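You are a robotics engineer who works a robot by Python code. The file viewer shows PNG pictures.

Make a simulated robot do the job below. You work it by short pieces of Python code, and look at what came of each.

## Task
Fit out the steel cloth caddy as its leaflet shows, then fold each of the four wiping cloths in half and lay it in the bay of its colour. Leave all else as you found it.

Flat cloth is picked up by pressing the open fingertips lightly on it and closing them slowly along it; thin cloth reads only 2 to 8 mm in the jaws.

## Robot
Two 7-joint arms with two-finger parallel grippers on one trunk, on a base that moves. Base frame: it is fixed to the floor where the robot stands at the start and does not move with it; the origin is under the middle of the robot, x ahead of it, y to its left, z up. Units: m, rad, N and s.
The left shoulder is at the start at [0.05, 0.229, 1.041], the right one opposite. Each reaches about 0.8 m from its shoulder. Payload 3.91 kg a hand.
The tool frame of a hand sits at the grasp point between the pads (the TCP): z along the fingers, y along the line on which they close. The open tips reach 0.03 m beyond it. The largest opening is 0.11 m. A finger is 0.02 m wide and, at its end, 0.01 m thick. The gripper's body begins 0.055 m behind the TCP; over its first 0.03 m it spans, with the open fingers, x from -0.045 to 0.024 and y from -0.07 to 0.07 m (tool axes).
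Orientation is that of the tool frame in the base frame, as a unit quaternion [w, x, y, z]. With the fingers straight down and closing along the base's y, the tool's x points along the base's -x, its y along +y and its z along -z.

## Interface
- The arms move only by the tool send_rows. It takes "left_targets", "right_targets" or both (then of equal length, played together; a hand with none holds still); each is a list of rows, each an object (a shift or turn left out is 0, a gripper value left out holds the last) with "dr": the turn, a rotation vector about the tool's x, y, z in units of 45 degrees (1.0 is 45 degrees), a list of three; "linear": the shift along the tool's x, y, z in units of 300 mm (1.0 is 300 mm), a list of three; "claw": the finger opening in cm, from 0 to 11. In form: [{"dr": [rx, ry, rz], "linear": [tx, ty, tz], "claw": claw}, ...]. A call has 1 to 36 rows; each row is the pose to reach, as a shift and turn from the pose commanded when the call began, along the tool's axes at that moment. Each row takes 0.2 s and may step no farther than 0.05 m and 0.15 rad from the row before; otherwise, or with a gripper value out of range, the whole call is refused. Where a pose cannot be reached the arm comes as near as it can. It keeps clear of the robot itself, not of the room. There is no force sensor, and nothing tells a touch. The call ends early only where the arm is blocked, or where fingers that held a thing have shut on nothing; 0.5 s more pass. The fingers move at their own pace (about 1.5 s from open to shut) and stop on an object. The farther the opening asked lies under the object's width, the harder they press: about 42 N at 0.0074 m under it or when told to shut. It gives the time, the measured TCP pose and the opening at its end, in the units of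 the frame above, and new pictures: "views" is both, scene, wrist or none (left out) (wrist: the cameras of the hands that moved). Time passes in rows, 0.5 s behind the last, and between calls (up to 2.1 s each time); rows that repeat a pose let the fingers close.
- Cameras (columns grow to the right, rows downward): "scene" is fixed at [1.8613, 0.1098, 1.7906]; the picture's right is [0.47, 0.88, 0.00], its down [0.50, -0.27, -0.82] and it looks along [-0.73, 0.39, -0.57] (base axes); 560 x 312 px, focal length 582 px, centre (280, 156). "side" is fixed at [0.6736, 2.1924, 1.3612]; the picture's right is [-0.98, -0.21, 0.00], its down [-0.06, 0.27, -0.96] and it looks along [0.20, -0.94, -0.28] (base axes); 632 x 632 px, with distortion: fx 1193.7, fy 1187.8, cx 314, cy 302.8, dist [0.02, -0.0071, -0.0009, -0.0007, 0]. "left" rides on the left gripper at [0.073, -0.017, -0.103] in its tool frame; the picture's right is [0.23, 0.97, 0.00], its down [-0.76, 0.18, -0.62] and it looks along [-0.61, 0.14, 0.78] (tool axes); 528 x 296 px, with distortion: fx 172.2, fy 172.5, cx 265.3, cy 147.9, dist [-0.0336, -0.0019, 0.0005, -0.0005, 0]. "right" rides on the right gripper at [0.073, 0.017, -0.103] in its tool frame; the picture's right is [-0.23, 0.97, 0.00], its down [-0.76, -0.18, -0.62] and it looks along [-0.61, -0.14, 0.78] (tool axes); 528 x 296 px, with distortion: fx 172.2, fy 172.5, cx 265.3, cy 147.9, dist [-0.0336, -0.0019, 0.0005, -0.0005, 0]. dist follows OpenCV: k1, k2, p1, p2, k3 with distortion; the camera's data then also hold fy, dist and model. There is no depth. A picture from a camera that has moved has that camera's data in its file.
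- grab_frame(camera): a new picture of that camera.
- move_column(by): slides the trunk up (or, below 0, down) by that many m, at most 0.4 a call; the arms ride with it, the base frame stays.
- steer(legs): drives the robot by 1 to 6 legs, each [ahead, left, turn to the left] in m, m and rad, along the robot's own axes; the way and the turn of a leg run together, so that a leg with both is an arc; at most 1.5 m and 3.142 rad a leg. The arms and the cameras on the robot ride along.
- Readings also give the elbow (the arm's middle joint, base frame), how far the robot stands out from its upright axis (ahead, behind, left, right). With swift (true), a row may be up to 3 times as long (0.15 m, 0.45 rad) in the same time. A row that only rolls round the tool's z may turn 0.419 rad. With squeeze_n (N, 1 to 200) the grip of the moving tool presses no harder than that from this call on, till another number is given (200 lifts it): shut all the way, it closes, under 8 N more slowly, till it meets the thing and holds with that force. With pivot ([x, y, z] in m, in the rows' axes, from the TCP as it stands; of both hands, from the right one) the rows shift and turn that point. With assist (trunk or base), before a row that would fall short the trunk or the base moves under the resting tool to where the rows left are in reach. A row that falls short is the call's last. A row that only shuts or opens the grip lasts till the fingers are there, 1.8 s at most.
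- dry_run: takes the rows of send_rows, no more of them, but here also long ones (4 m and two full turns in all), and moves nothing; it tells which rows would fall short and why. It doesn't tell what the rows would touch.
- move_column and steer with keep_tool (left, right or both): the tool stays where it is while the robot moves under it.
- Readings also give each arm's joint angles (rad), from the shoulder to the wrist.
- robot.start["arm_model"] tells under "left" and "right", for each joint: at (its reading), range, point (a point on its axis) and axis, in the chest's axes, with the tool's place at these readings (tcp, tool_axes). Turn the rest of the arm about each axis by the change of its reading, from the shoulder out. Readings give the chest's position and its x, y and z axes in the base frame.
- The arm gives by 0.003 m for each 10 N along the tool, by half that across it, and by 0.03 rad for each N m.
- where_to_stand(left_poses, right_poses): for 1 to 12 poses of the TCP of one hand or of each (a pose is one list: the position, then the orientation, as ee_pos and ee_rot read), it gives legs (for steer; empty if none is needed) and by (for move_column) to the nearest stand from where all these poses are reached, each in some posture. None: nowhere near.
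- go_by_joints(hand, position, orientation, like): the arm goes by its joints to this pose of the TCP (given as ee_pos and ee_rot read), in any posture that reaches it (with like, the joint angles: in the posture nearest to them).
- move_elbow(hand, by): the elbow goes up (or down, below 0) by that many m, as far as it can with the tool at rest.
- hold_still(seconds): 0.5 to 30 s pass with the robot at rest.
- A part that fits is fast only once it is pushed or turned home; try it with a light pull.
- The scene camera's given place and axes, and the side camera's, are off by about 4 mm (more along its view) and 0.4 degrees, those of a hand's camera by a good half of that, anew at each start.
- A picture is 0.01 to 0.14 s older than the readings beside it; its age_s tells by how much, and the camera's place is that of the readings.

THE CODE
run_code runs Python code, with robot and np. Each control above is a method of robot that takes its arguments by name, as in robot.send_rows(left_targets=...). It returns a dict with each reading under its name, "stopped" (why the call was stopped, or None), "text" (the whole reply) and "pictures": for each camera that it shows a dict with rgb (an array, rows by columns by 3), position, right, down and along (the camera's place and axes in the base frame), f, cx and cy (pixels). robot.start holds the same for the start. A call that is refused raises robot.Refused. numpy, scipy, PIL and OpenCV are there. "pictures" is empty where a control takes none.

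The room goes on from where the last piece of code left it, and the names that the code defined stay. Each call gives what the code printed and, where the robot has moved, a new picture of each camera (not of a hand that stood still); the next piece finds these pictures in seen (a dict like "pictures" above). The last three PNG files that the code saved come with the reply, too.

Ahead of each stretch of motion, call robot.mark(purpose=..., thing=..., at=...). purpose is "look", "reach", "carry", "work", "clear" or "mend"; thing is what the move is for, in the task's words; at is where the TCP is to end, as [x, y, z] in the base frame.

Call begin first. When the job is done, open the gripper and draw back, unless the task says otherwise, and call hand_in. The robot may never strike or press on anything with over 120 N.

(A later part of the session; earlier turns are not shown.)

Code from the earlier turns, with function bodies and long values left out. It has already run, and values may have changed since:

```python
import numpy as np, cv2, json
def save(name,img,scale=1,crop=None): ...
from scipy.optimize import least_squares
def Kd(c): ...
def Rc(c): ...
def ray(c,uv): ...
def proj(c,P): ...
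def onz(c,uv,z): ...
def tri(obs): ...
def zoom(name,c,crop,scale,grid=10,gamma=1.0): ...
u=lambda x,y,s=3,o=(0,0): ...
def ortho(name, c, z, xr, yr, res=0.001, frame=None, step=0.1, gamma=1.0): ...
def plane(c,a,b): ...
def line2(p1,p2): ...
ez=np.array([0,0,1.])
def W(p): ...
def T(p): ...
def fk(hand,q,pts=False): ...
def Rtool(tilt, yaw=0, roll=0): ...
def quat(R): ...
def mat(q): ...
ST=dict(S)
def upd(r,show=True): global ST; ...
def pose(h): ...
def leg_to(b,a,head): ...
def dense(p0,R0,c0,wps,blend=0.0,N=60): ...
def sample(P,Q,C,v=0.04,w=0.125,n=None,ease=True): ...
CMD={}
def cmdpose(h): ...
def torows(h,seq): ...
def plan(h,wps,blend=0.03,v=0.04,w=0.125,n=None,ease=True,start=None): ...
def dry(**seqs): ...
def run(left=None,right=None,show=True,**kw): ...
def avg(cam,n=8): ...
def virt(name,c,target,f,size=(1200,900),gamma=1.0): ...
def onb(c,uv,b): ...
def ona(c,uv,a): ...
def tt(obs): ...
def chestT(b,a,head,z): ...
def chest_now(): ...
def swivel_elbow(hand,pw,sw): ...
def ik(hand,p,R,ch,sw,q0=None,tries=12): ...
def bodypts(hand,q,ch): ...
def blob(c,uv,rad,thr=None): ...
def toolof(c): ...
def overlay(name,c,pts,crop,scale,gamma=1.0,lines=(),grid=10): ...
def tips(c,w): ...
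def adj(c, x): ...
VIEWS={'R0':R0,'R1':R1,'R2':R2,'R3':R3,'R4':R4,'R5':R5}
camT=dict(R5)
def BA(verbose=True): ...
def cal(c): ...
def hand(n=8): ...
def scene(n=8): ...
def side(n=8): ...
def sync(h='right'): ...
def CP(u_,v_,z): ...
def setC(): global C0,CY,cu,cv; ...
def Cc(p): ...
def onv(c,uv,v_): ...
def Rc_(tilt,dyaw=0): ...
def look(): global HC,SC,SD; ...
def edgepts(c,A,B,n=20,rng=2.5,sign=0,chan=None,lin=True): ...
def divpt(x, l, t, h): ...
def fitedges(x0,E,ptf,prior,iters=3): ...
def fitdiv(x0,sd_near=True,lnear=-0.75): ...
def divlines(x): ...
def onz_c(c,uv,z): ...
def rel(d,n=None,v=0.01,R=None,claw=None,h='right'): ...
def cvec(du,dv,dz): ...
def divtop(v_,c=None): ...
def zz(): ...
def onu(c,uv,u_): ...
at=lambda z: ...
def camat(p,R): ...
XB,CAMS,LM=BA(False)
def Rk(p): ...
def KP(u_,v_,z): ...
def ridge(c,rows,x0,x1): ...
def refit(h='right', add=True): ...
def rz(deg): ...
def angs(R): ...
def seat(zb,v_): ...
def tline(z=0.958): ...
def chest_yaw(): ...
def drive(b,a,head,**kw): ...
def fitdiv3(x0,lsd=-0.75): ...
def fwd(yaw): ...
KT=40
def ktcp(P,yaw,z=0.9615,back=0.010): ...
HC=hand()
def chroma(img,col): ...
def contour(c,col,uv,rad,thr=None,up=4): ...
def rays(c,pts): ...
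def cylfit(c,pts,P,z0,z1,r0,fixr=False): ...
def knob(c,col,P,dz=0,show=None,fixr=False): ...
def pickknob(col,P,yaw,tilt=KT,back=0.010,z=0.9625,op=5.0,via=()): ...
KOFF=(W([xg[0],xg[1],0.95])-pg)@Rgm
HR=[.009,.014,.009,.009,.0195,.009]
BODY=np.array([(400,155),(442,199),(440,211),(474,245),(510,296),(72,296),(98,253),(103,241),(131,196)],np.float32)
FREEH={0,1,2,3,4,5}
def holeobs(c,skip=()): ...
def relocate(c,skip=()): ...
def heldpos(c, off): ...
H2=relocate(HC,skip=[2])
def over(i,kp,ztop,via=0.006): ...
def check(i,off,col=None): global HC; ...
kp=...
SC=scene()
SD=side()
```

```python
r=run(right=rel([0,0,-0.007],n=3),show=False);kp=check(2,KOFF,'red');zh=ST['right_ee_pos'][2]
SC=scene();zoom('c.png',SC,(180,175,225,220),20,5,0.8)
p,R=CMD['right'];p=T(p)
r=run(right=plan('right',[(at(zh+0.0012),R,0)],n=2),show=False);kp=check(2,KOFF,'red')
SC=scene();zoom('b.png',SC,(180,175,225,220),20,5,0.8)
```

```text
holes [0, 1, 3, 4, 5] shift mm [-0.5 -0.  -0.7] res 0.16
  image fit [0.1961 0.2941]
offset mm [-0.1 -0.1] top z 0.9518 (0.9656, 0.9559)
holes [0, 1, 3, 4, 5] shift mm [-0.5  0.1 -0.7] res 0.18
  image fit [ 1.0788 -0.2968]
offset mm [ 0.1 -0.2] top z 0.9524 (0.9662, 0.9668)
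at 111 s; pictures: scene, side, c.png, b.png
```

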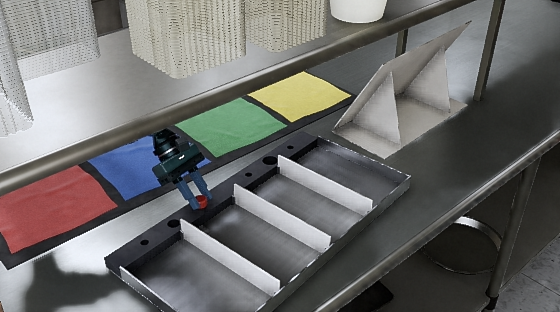

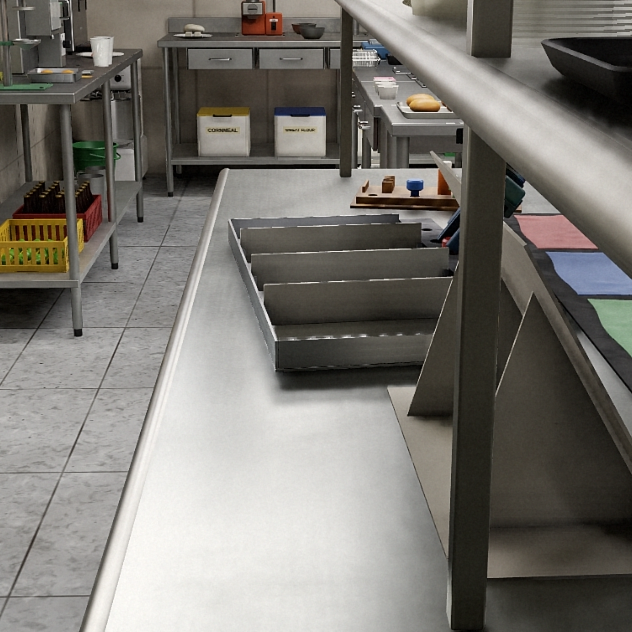

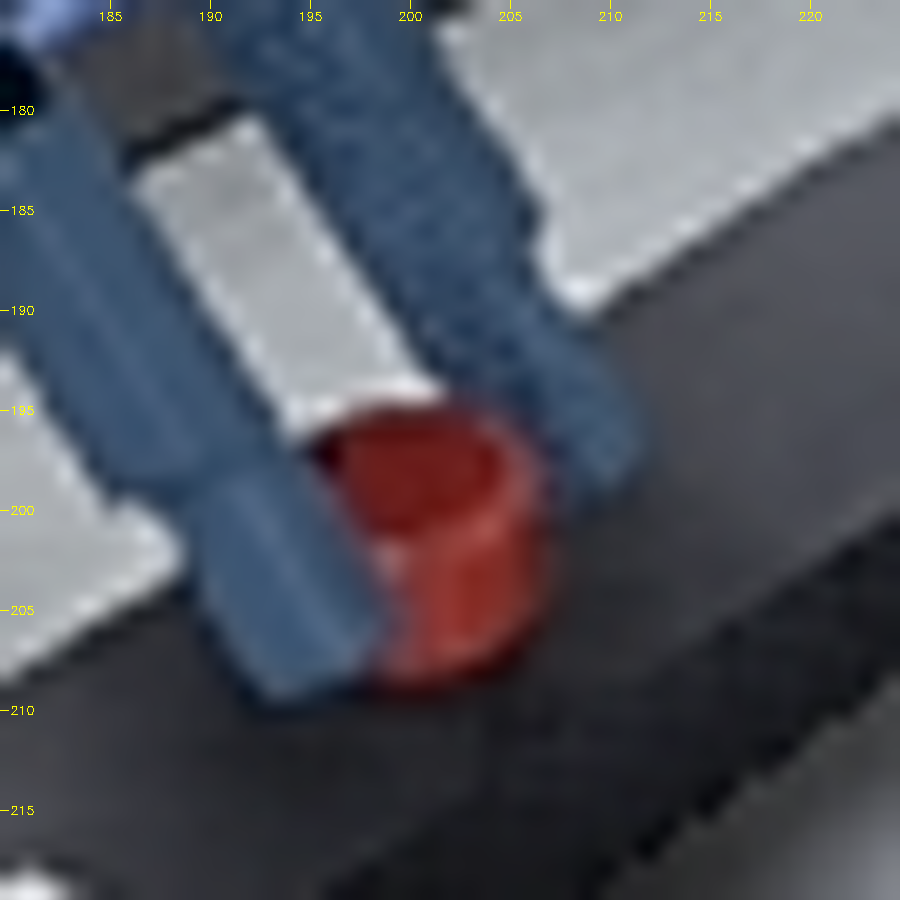

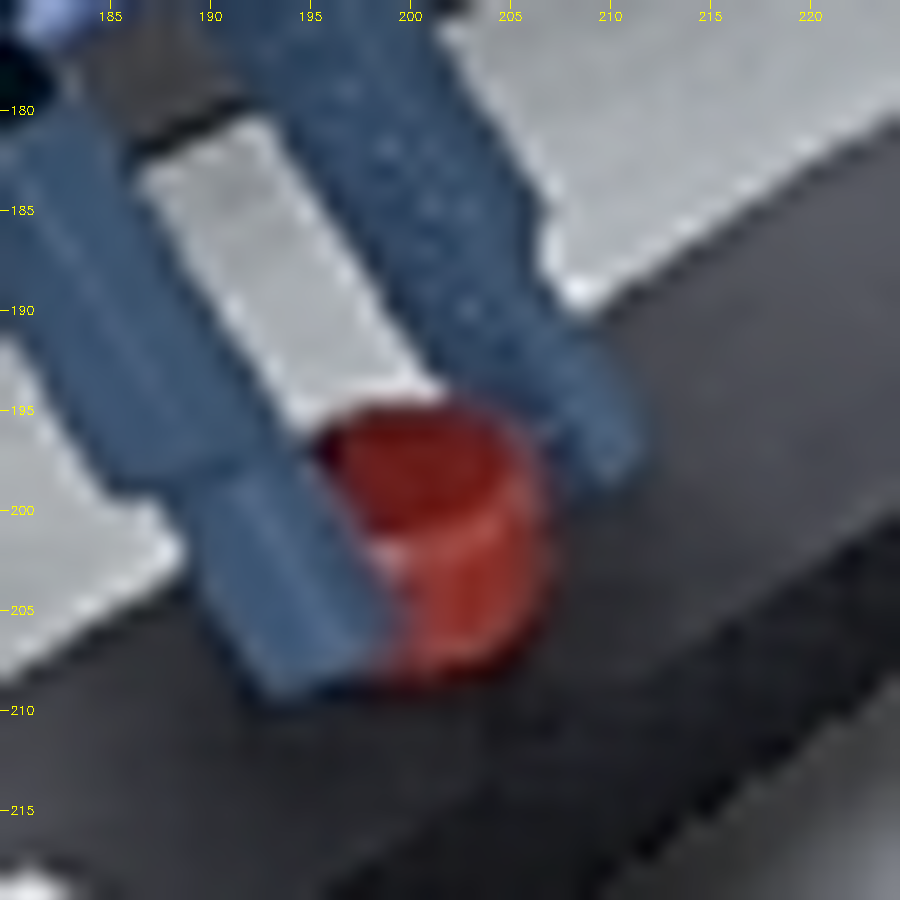

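```python
def release(zh,op,thing):
    p,R=CMD['right'];p=T(p);q=np.r_[p[:2],zh-0.001]
    robot.mark(purpose='clear',thing=thing,at=W(q+[0,0,0.06]).tolist())
    s=plan('right',[(q,R,0)],n=1);s.append((s[-1][0],R,op));run(right=s,show=False);return q,R
q_,R_=release(zh,5.0,'red knob');FREEH.discard(2)
def hoverknob(col,P,yaw,frm,via=(),op=5.0,tilt=KT,z=1.02,back=0.03):
    hov=ktcp(P,yaw,z,back);robot.mark(purpose='reach',thing=col+' knob',at=W(hov).tolist())
    s=plan('right',[(frm[0]+[0,0,0.06],frm[1],op)]+list(via)+[(hov,Rtool(tilt,yaw,180),op)],blend=0.02)
    dry(right=s);r=run(right=s);refit()
    global HC
    HC=hand();x,q=knob(HC,col,P,show='a.png');print(x,q,P);return x
x=hoverknob('blue',LM['blue'],-35,(q_,R_),via=[([0.93,0.0,1.03],Rtool(KT,-10,180),5.0)])
SC=scene();zoom('c.png',SC,(180,175,225,220),15,5,0.8)
```

```text
{'right': 15} every row is in reach
t 115.8 stopped None base(b,a) [0.18   0.1293] head 63.1 chest z 1.1003
  left tcp [-0.0337  0.6037  1.1603] w 0.11 elbow [-0.2314  0.3381  1.3041] q [ 0.316  2.306  0.007  1.894  2.314 -1.496  0.239]
  right tcp [ 0.9111 -0.2356  1.0202] w 0.0504 elbow [ 0.5336 -0.2073  1.057 ] q [ 1.815  2.318 -1.347  1.492 -2.283  1.456  0.761]
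  err right [0.6071 0.5118 0.2   ] mm [-0.1389 -0.0622  0.0801] deg
[ 0.9345 -0.2535  0.0145] 1.0 [ 0.9351 -0.2533  0.9504]
at 116 s; pictures: scene, right, side, a.png, c.png
```

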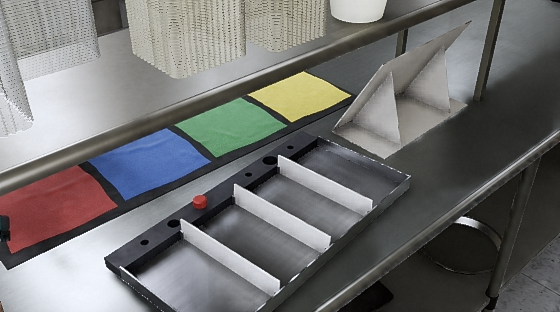

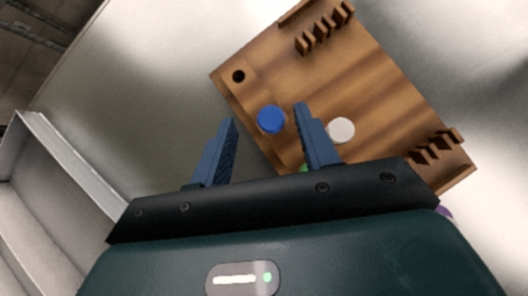

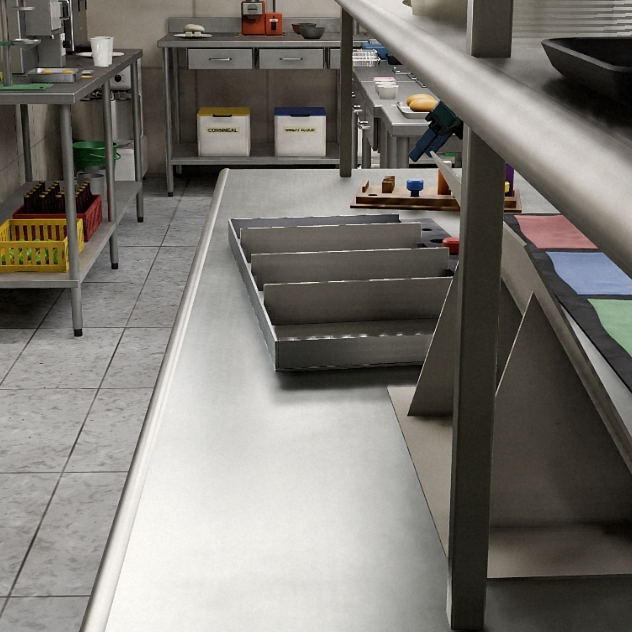

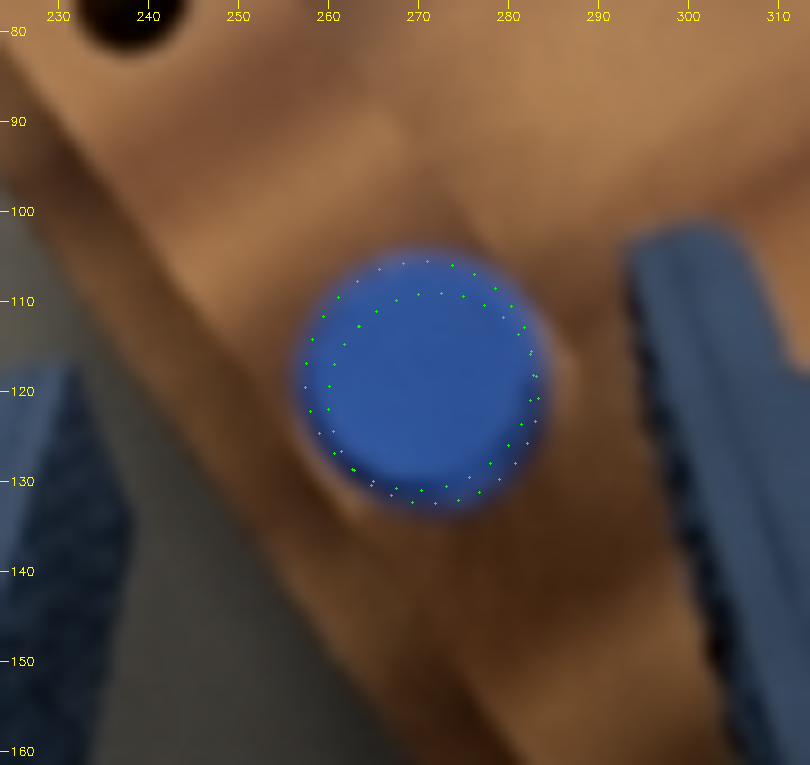

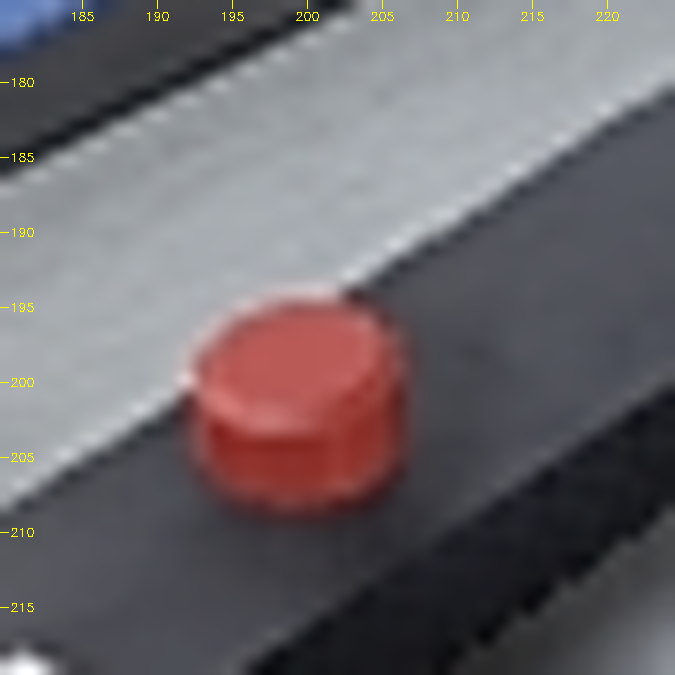

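```python
def knobcarry(col,x,yaw0,i,yw,via,**kw):
    global KOFF,HC
    g,Rg=pickknob(col,x,yaw0,**kw);tilt=kw.get('tilt',KT)
    c=avg('right',6);xg,q=knob(cal(c),col,x);pg,Rgm=toolof(c);KOFF=(W([xg[0],xg[1],0.95])-pg)@Rgm;print('knob top in tool',KOFF,q)
    assert 0.028<ST['right_gripper_width']<0.033
    KOFF[1]=-0.0001
    hp=LM['h%d'%i];tgt=ktcp(hp,yw,1.005,0.048);Rt=Rtool(tilt,yw,180)
    robot.mark(purpose='carry',thing=col+' knob',at=W(ktcp(hp,yw)).tolist())
    s=plan('right',[(g+[0,0,0.06],Rg,0)]+via+[(tgt+[0,-0.04,0.015],Rt,0),(tgt,Rt,0)],blend=0.02)
    dry(right=s);r=run(right=s);refit()
    HC=hand();uv=proj(HC,W(hp))[0];b,_=blob(HC,uv-[0,0.0],10)
    H2=relocate(HC,skip=[i]);kp=heldpos(H2,KOFF);print('knob top',kp,'hole predicted',proj(H2,W(hp))[0])
    overlay('b.png',H2,[W(hp),W(kp)],(200,70,340,170),8);return kp
kp=knobcarry('blue',x,-35,5,25,[([0.88,0.0,1.03],Rtool(KT,-10,180),0)])
```

```text
grip 0.0302 None [-0.0005  0.0005  0.0002] [1.887, 2.325, -1.515, 1.417, -2.321, 1.307, 0.775] [ 0.5343 -0.2044  1.04  ]
knob top in tool [-0.0016 -0.0025  0.0149] 0.30701754385964913
{'right': 23} every row is in reach
t 122.8 stopped None base(b,a) [0.18   0.1293] head 63.1 chest z 1.1002
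  left tcp [-0.0337  0.6037  1.1604] w 0.11 elbow [-0.2314  0.3381  1.3041] q [ 0.316  2.307  0.007  1.894  2.314 -1.496  0.239]
  right tcp [0.8413 0.5459 1.0042] w 0.0302 elbow [0.6871 0.1982 1.1249] q [ 1.676  0.747 -1.588  1.127 -2.14   1.314  1.112]
  err right [ 0.013   0.9283 -0.8   ] mm [ 0.0257  0.0249 -0.145 ] deg
holes [3, 4] shift mm [-1.  -1.4 -0.8] res 0.21
knob top [0.8472 0.5486 0.9906] hole predicted [266.6835 101.3926]
at 123 s; pictures: scene, right, side, b.png
```

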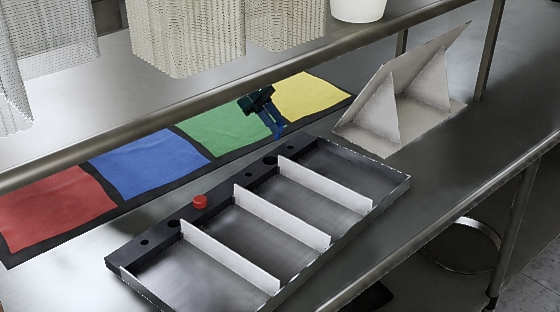

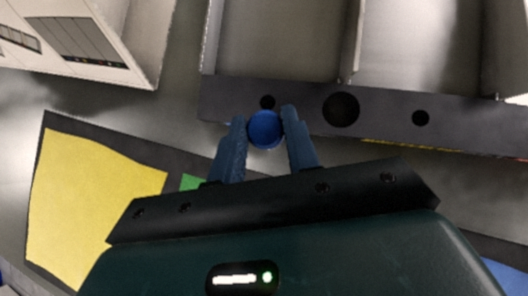

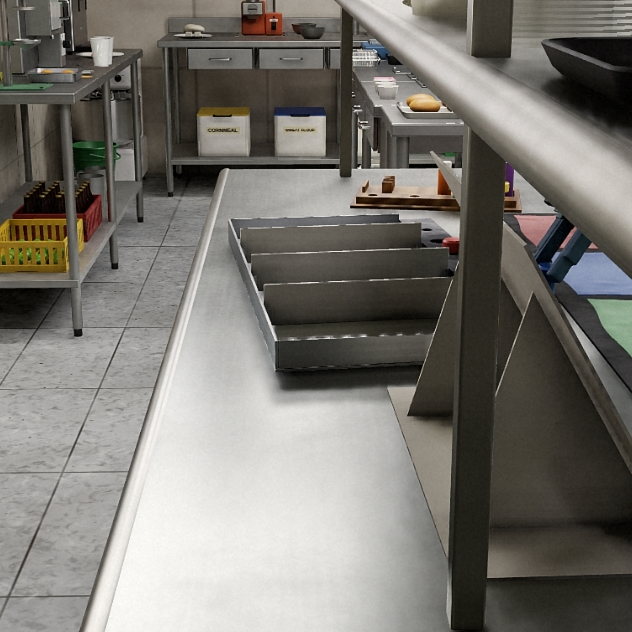

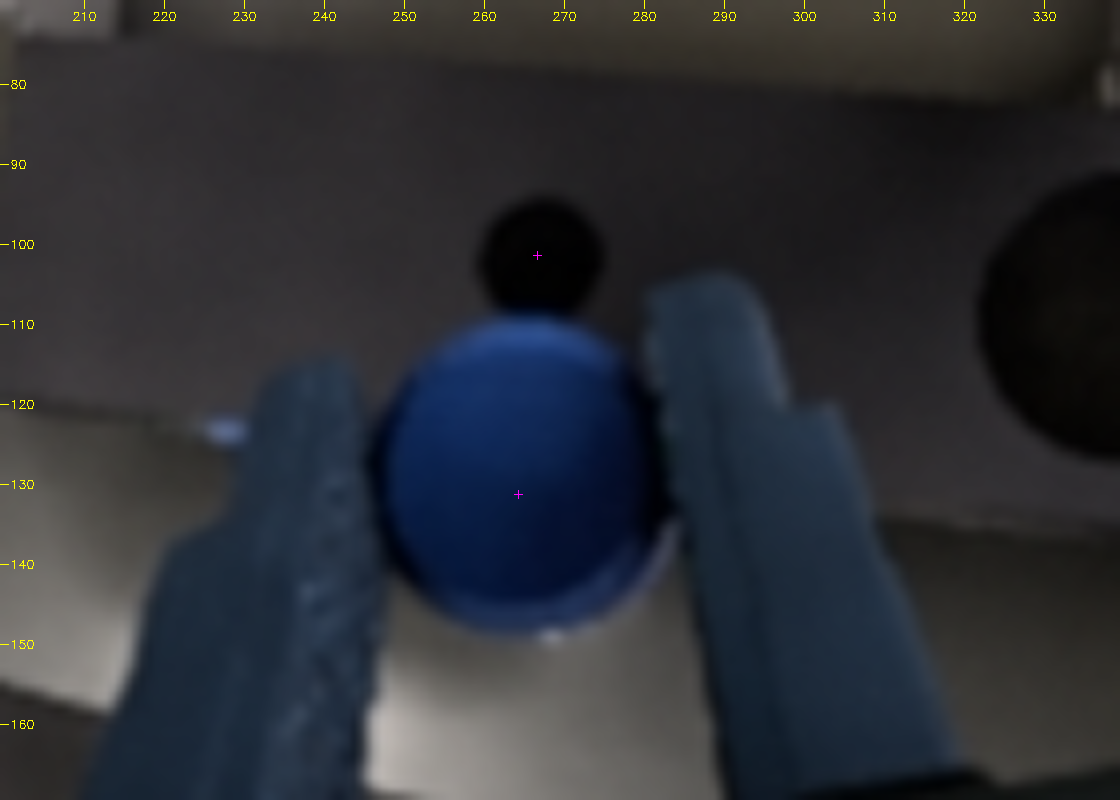

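```python
KRED=np.array([-0.0012,-0.0001,0.0158]);cT=cal(camT);uvr=proj(cT,KRED)[0];print(uvr)
def koff_from_rim(top,bot,tilt=KT,zoff=None):
    uv=uvr+[0,(top+bot)/2-130.5];uv[0]+=0.18*((top+bot)/2-130.5)
    o,v=ray(cT,uv);up=Rtool(tilt,0,180).T@ez;hz=KRED@(Rtool(KT,0,180).T@ez) if zoff is None else zoff
    return o+v*(hz-o@up)/(v@up)
KOFF=koff_from_rim(108.7,149.0);print(KOFF)
H2=relocate(HC,skip=[5]);kp=heldpos(H2,KOFF);hseen=T(onz(H2,(267.1,101.7),0.93));print(kp,hseen-LM['h5'])
def stemview(i,kp,name='c.png'):
    global SC
    SC=scene();uv=proj(SC,W(LM['h%d'%i]))[0].round().astype(int);th=np.linspace(0,6.283,24)
    ring=W(kp-[0,0,0.043]+0.0078*np.c_[np.cos(th),np.sin(th),0*th])
    overlay(name,SC,[],(uv[0]-20,uv[1]-28,uv[0]+20,uv[1]+12),18,0.7,[(a,a) for a in ring],grid=5)
r=run(right=over(5,kp-np.r_[(hseen-LM['h5'])[:2],0],0.9765),show=False);kp=check(5,KOFF);stemview(5,kp)
```

```text
[264.1551 130.3208]
[-0.0002 -0.0001  0.0167]
holes [3, 4] shift mm [-1.  -1.4 -0.8] res 0.21
[0.8492 0.5495 0.9901] [-0.0001 -0.0005 -0.0005]
holes [3] shift mm [-0.9 -0.4  0.1] res 0.01
offset mm [-0.3  0.7] top z 0.9776 (0.9909, 0.9909)
at 124 s; pictures: scene, right, side, c.png
```

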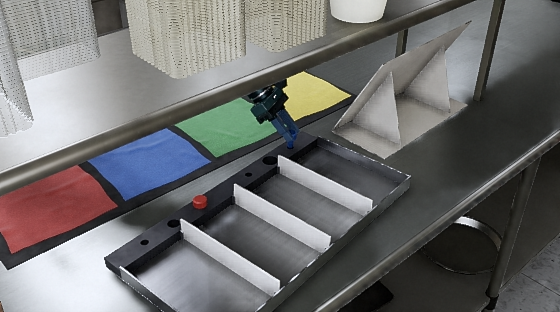

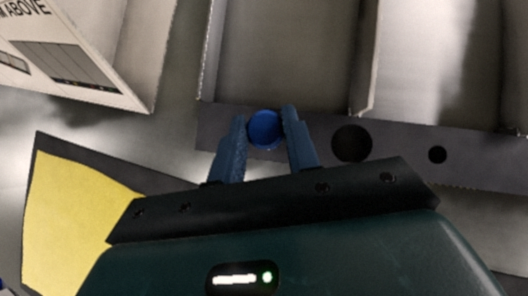

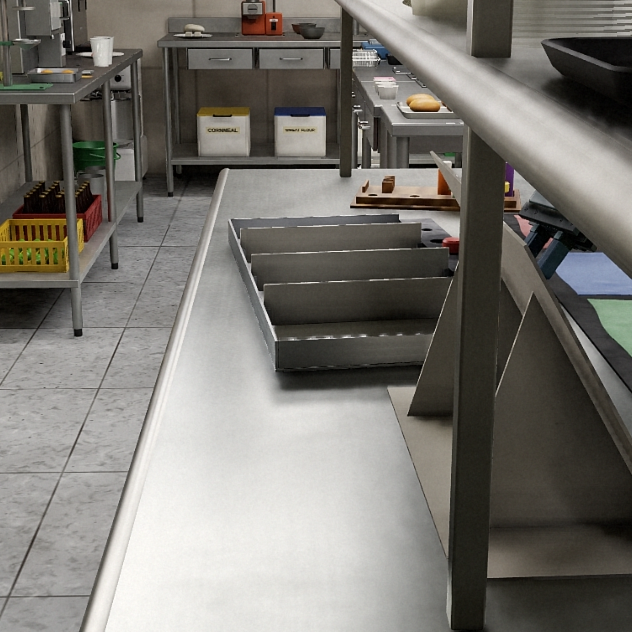

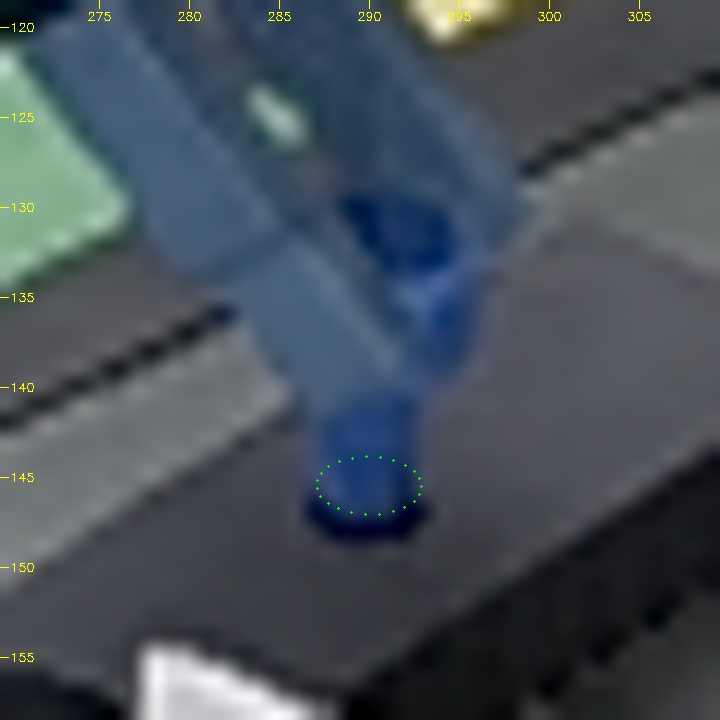

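```python
def knobin(col,i,kp,dxy):
    robot.mark(purpose='work',thing=col+' knob',at=(CMD['right'][0]+[0,0,0.952-kp[2]]).tolist())
    z0=ST['right_ee_pos'][2];top0=kp[2]
    r=run(right=rel([dxy[0],dxy[1],0.967-top0],n=3),show=False);print(zz())
    if zz()[0]-zz()[1]>0.0013: print('NOT IN');return None
    r=run(right=rel([0,0,0.952-0.967-0.0095],n=5),show=False);print('pressed',zz(),'top',top0+ST['right_ee_pos'][2]-z0,r['stopped'])
    if abs(top0+ST['right_ee_pos'][2]-z0-0.952)>0.0017: print('NOT HOME');return None
    return ST['right_ee_pos'][2]
zh=knobin('blue',5,kp,[0.0002,-0.0004])
if zh:
    q_,R_=release(zh,4.8,'blue knob');FREEH.discard(5)
    x=hoverknob('green',LM['green'],-55,(q_,R_),via=[([0.86,0.1,1.035],Rtool(KT,-15,180),4.8)],op=4.8,z=1.025)
    SC=scene();zoom('c.png',SC,(180,120,320,220),8,10,0.8)
```

```text
(0.98, 0.9803)
pressed (0.9652, 0.9558) top 0.9518981813487531 None
{'right': 23} every row is in reach
t 132.2 stopped None base(b,a) [0.18   0.1293] head 63.1 chest z 1.0991
  left tcp [-0.034   0.6039  1.1603] w 0.11 elbow [-0.2314  0.3383  1.3029] q [ 0.316  2.307  0.009  1.892  2.316 -1.497  0.237]
  right tcp [ 0.8388 -0.216   1.025 ] w 0.0482 elbow [ 0.4999 -0.224   1.0878] q [ 1.644  2.426 -1.344  1.777 -2.264  1.682  1.269]
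  err right [-0.3567  0.497   0.    ] mm [-0.1578 -0.0796  0.1501] deg
[ 0.8557 -0.2417  0.0143] 0.9081632653061225 [ 0.8564 -0.241   0.95  ]
at 132 s; pictures: scene, right, side, a.png, c.png
```

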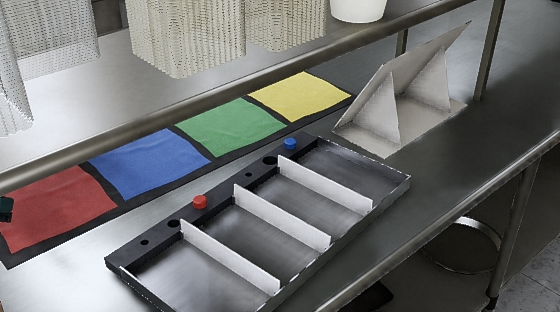

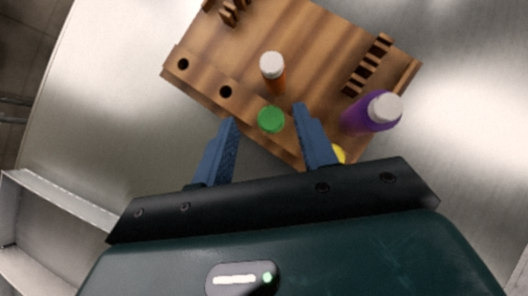

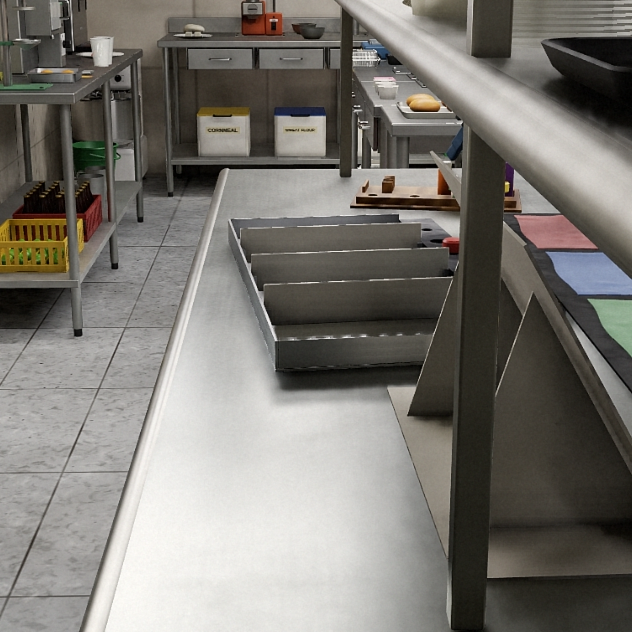

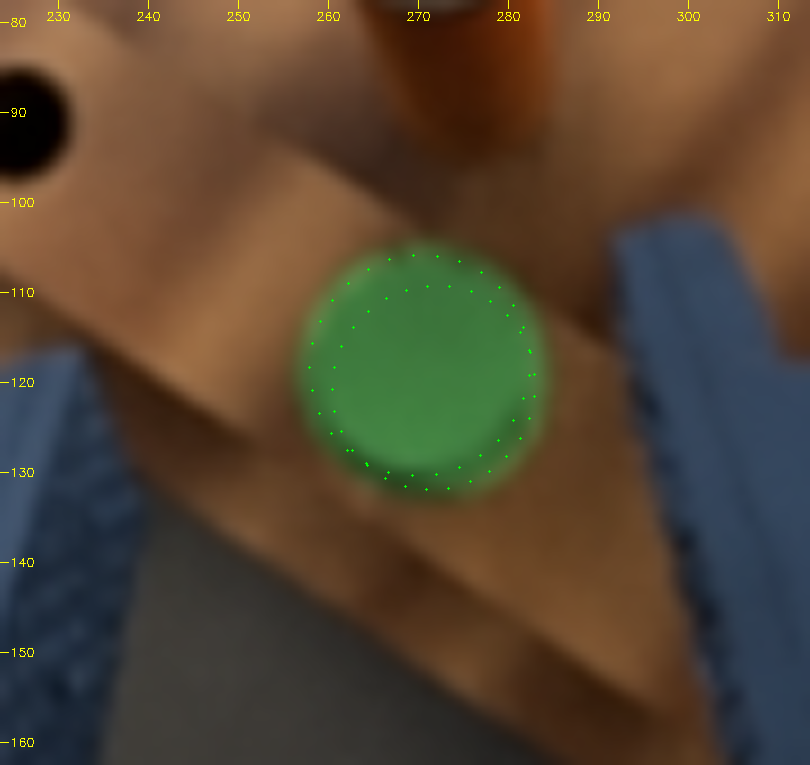

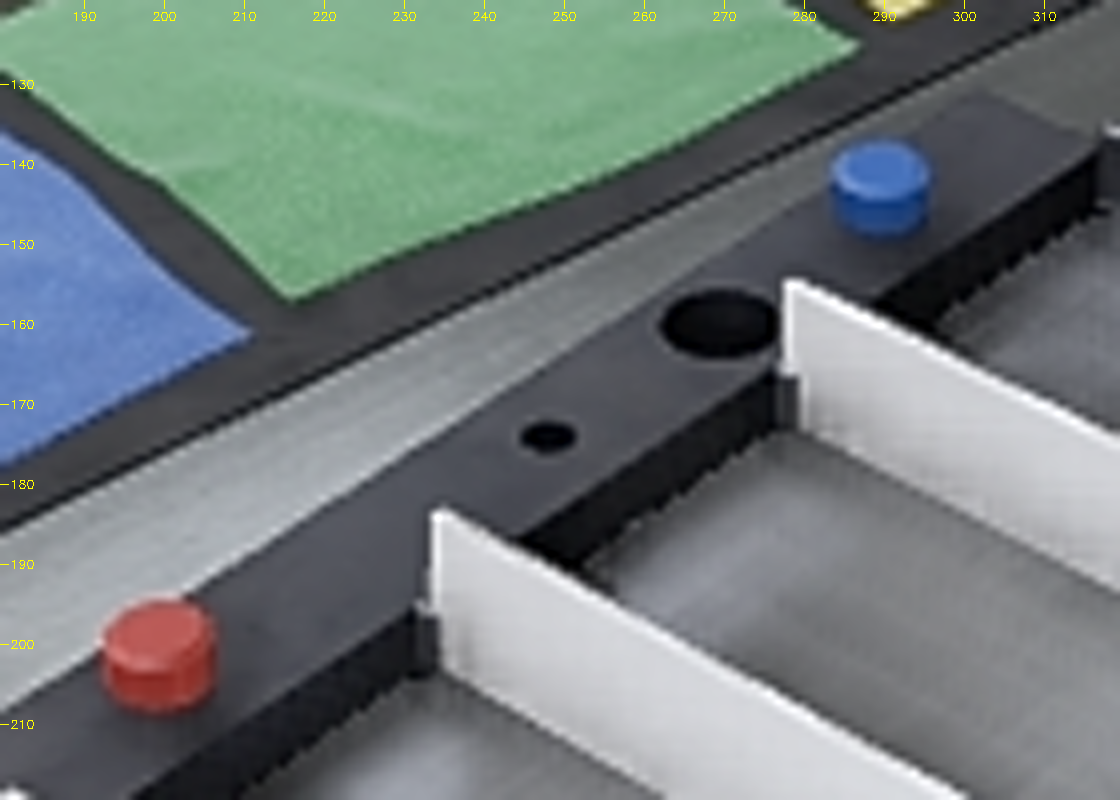

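```python
VIEWS['R11']=avg('right',8);zoom('a.png',VIEWS['R11'],(240,35,420,175),8)
kp=knobcarry('green',x,-55,0,5,[([0.87,-0.12,1.028],Rtool(KT,-30,180),0)],op=4.6)
```

```text
grip 0.0302 None [ 0.     -0.0001  0.0002] [1.703, 2.445, -1.534, 1.723, -2.332, 1.527, 1.302] [ 0.4956 -0.224   1.0691]
knob top in tool [-0.0003 -0.0007  0.0162] 0.841726618705036
{'right': 12} every row is in reach
t 137.7 stopped None base(b,a) [0.18   0.1293] head 63.1 chest z 1.1009
  left tcp [-0.034   0.6037  1.1604] w 0.11 elbow [-0.2315  0.3382  1.305 ] q [ 0.316  2.306  0.005  1.895  2.313 -1.494  0.239]
  right tcp [0.9013 0.0764 1.0056] w 0.0302 elbow [ 0.6025 -0.168   1.0892] q [ 1.684  2.051 -1.466  1.934 -2.091  1.346  0.909]
  err right [ 0.1746 -0.3428  0.6   ] mm [-0.1839  0.2431 -0.2556] deg
holes [3, 4] shift mm [-0.2  1.1 -0.1] res 0.28
knob top [0.9107 0.0785 0.9925] hole predicted [266.9109 102.8511]
at 138 s; pictures: scene, right, side, a.png, b.png
```

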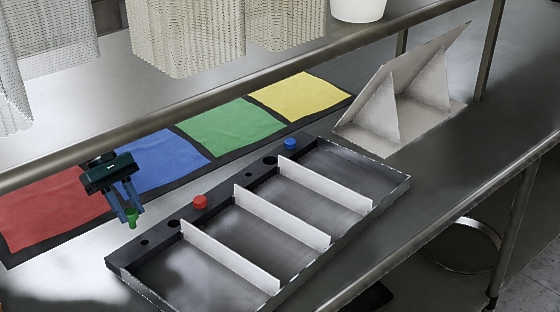

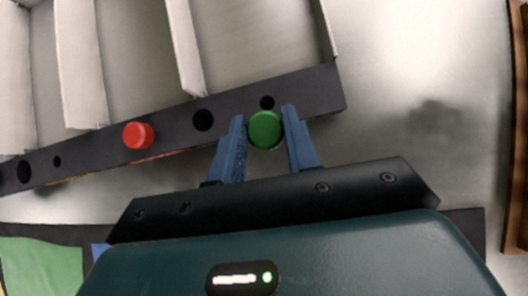

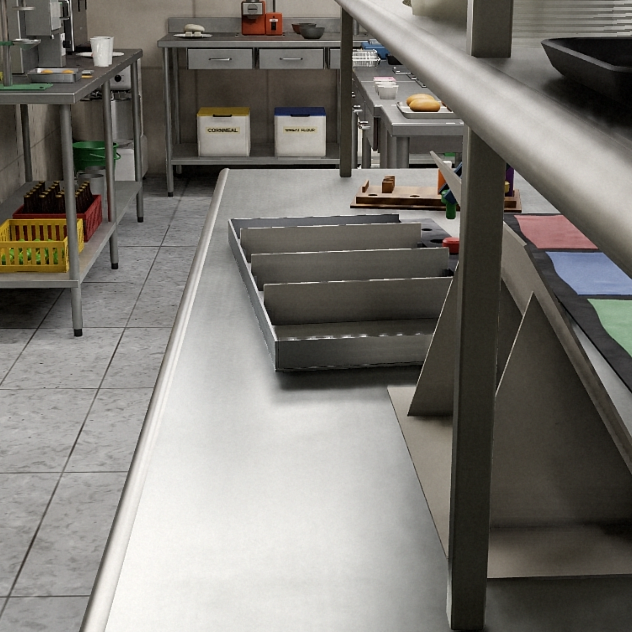

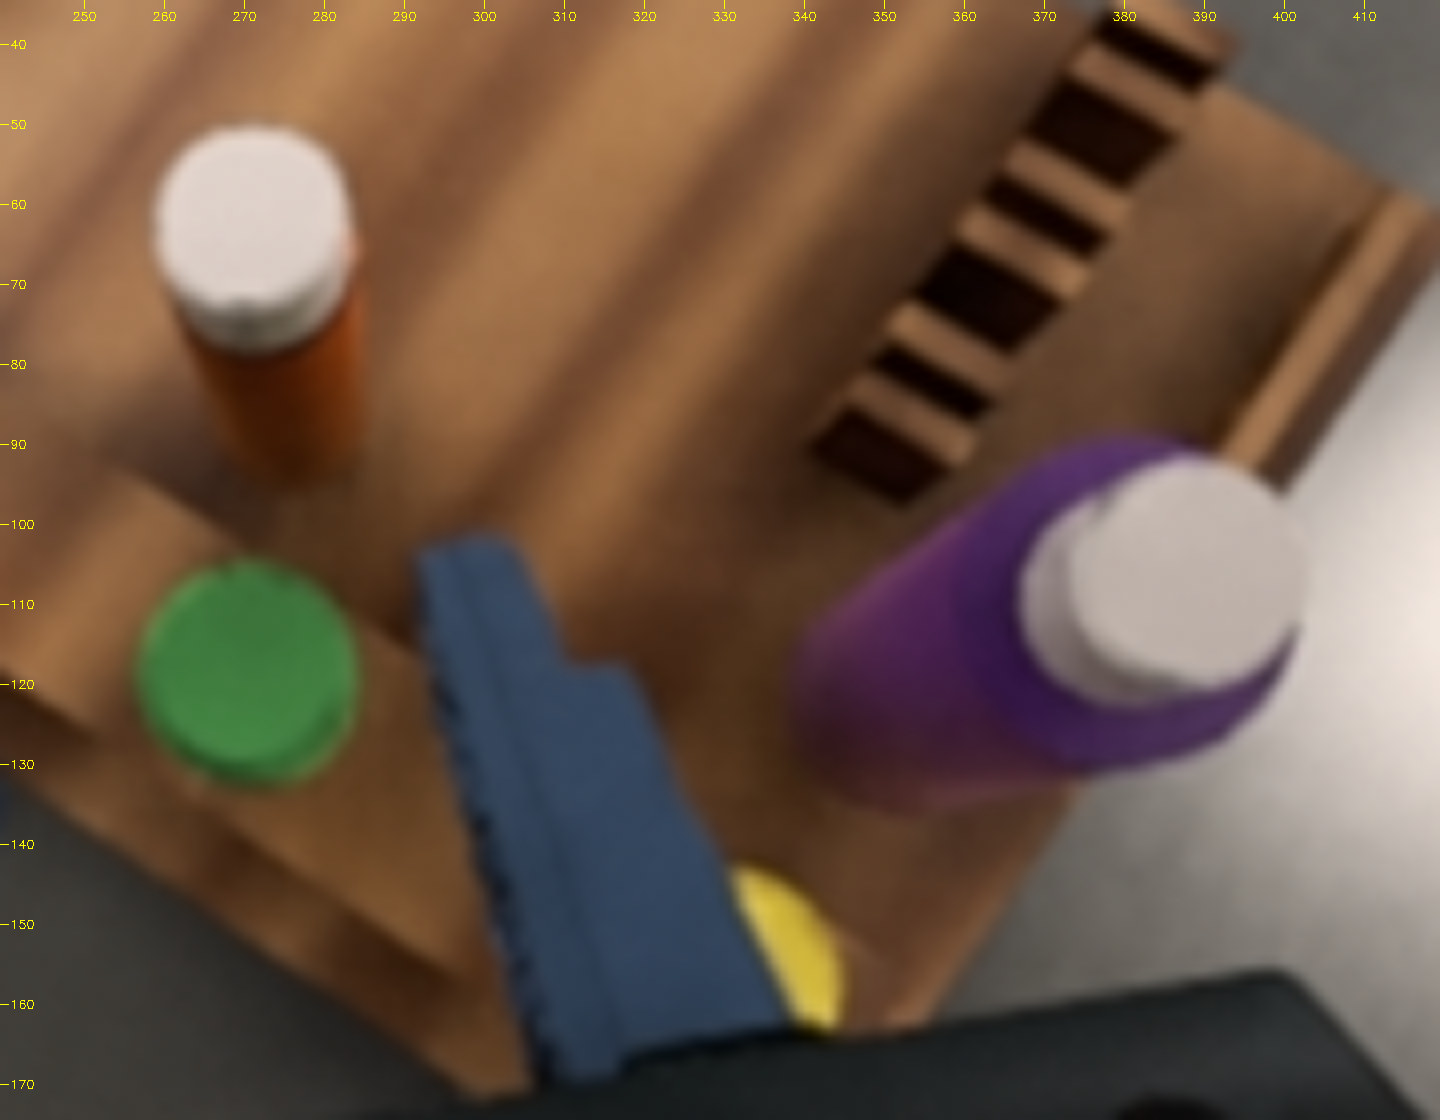

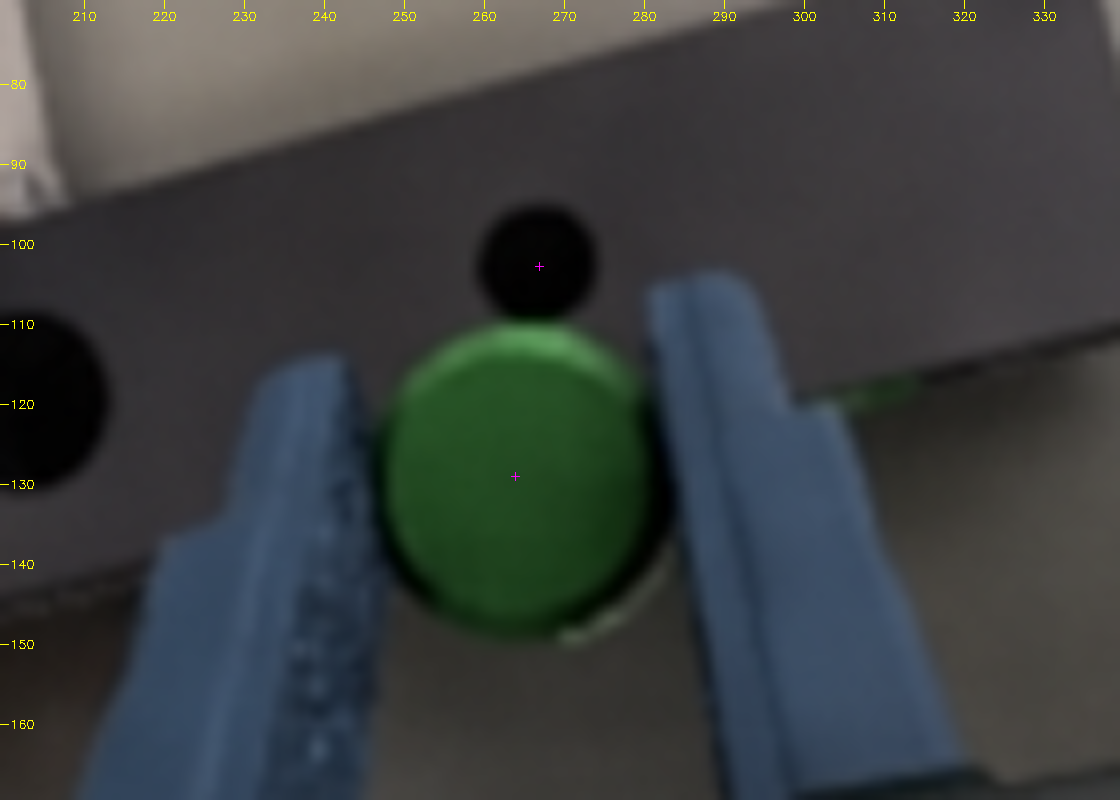

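```python
C11=cal(VIEWS['R11'])
PUR,e=tt([(C11,(388.3,106.2)),(CAMS['R10'],(468.5,196.5))]);print('purple top',PUR,e,Rk(PUR));print('orange',tt([(C11,(271,61)),(CAMS['R10'],(419.8,90))]))
def holeobs(c,skip=()):
    out=[]
    for i in FREEH-set(skip):
        P=W(LM['h%d'%i]);uv=proj(c,P)[0];th=np.linspace(0,6.283,24,endpoint=False)
        ring=proj(c,P+HR[i]*np.c_[np.cos(th),np.sin(th),0*th]);rad=np.linalg.norm(ring-uv,axis=1).max()
        if not(rad+6<uv[0]<522-rad and rad+6<uv[1]<290-rad) or cv2.pointPolygonTest(BODY,(float(uv[0]),float(uv[1])),True)>-rad-1: continue
        FP=np.array([(232,112),(297,100),(322,168),(202,184),(218,136)],np.float32)
        if cv2.pointPolygonTest(FP,(float(uv[0]),float(uv[1])),True)>-rad-3: continue
        b,_=blob(c,uv,int(rad+3));b,_=blob(c,b,int(rad+3));out.append((i,b-(ring.mean(0)-uv)))
    return out
H2=relocate(HC,skip=[0]);kp=heldpos(H2,KOFF);print(kp,T(onz(H2,(266.6,102.3),0.9296))-LM['h0'])
r=run(right=over(0,kp,0.9765),show=False);kp=check(0,KOFF,'green');stemview(0,kp)
e=(kp-LM['h0'])[:2];zh=None
if np.abs(e).max()<0.0012: zh=knobin('green',0,kp,-e*0.8)
```

```text
purple top [ 0.7603 -0.2866  0.9907] [0.0006, 0.0006] [-0.1276 -0.0603  0.9907]
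orange (array([ 0.8755, -0.2931,  0.9722]), [0.0001, 0.0001])
holes [1, 3, 4] shift mm [-0.7  0.4 -0.1] res 0.33
[0.9102 0.0778 0.9925] [ 0.     -0.0004  0.0004]
holes [3] shift mm [-0.6 -0.   0. ] res 0.01
  image fit [-0.4181 -0.0632]
offset mm [ 0.6 -0.5] top z 0.9765 (0.9896, 0.9892)
(0.9801, 0.9797)
pressed (0.9639, 0.9552) top 0.9507844782886534 None
at 141 s; pictures: scene, right, side, c.png
```

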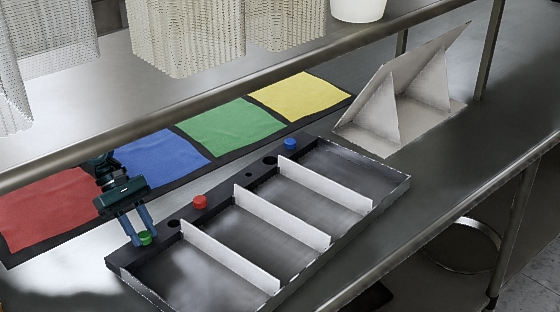

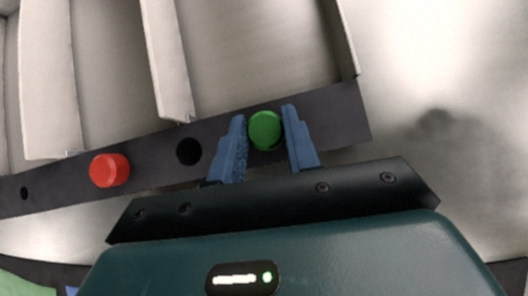

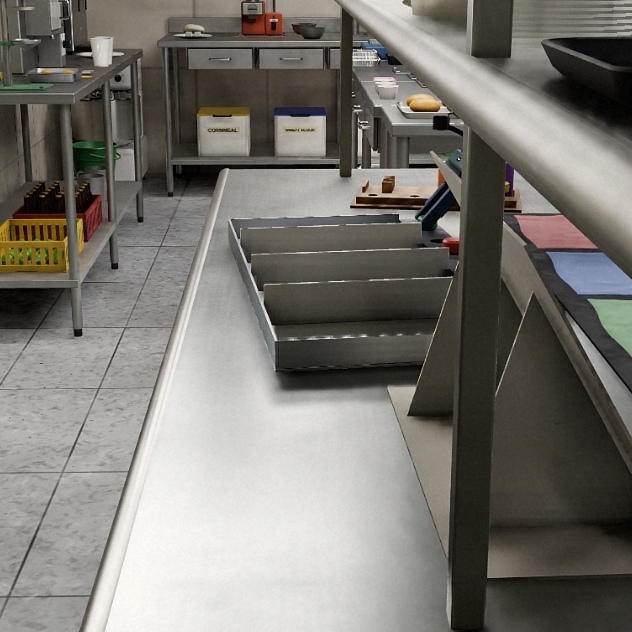

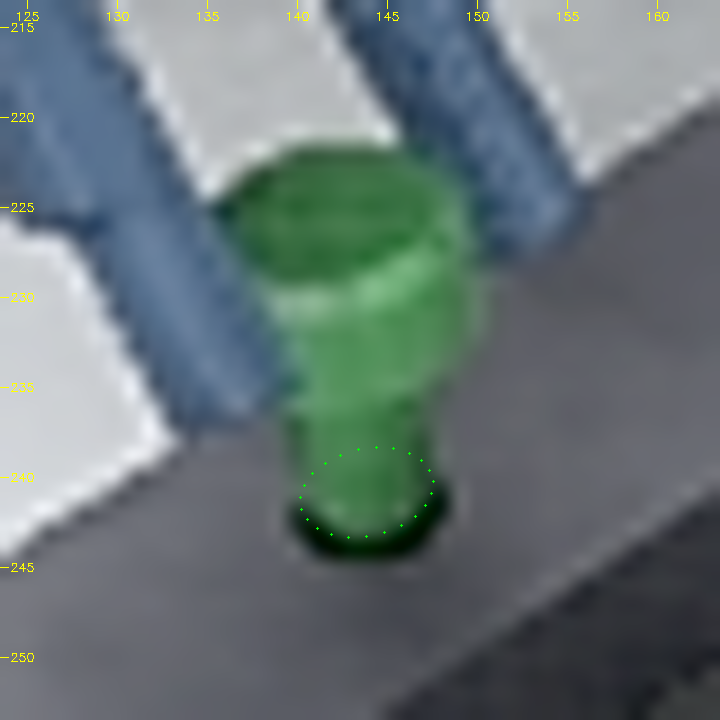

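```python
q_,R_=release(zh,4.5,'green knob');FREEH.discard(0)
YP=KP(-.1195,0,.95)
x=hoverknob('yellow',YP,-72,(q_,R_),via=[([0.84,-0.08,1.025],Rtool(KT,-45,180),4.5)],op=4.5,z=1.015)
VIEWS['R12']=avg('right',8);zoom('b.png',VIEWS['R12'],(150,10,400,175),6)
```

```text
{'right': 14} every row is in reach
t 145.4 stopped None base(b,a) [0.18   0.1293] head 63.1 chest z 1.0998
  left tcp [-0.0335  0.6035  1.1601] w 0.11 elbow [-0.2305  0.3383  1.3051] q [ 0.316  2.309  0.005  1.894  2.318 -1.494  0.236]
  right tcp [ 0.7686 -0.2002  1.0152] w 0.0454 elbow [ 0.4705 -0.2304  1.1279] q [ 1.473  2.527 -1.367  1.986 -2.133  1.822  1.71 ]
  err right [ 0.0898 -0.4194  0.2   ] mm [-0.0891  0.0955 -0.0918] deg
[ 0.777  -0.2295  0.016 ] 0.8859649122807017 [ 0.7777 -0.2283  0.95  ]
at 145 s; pictures: scene, right, side, a.png, b.png
```

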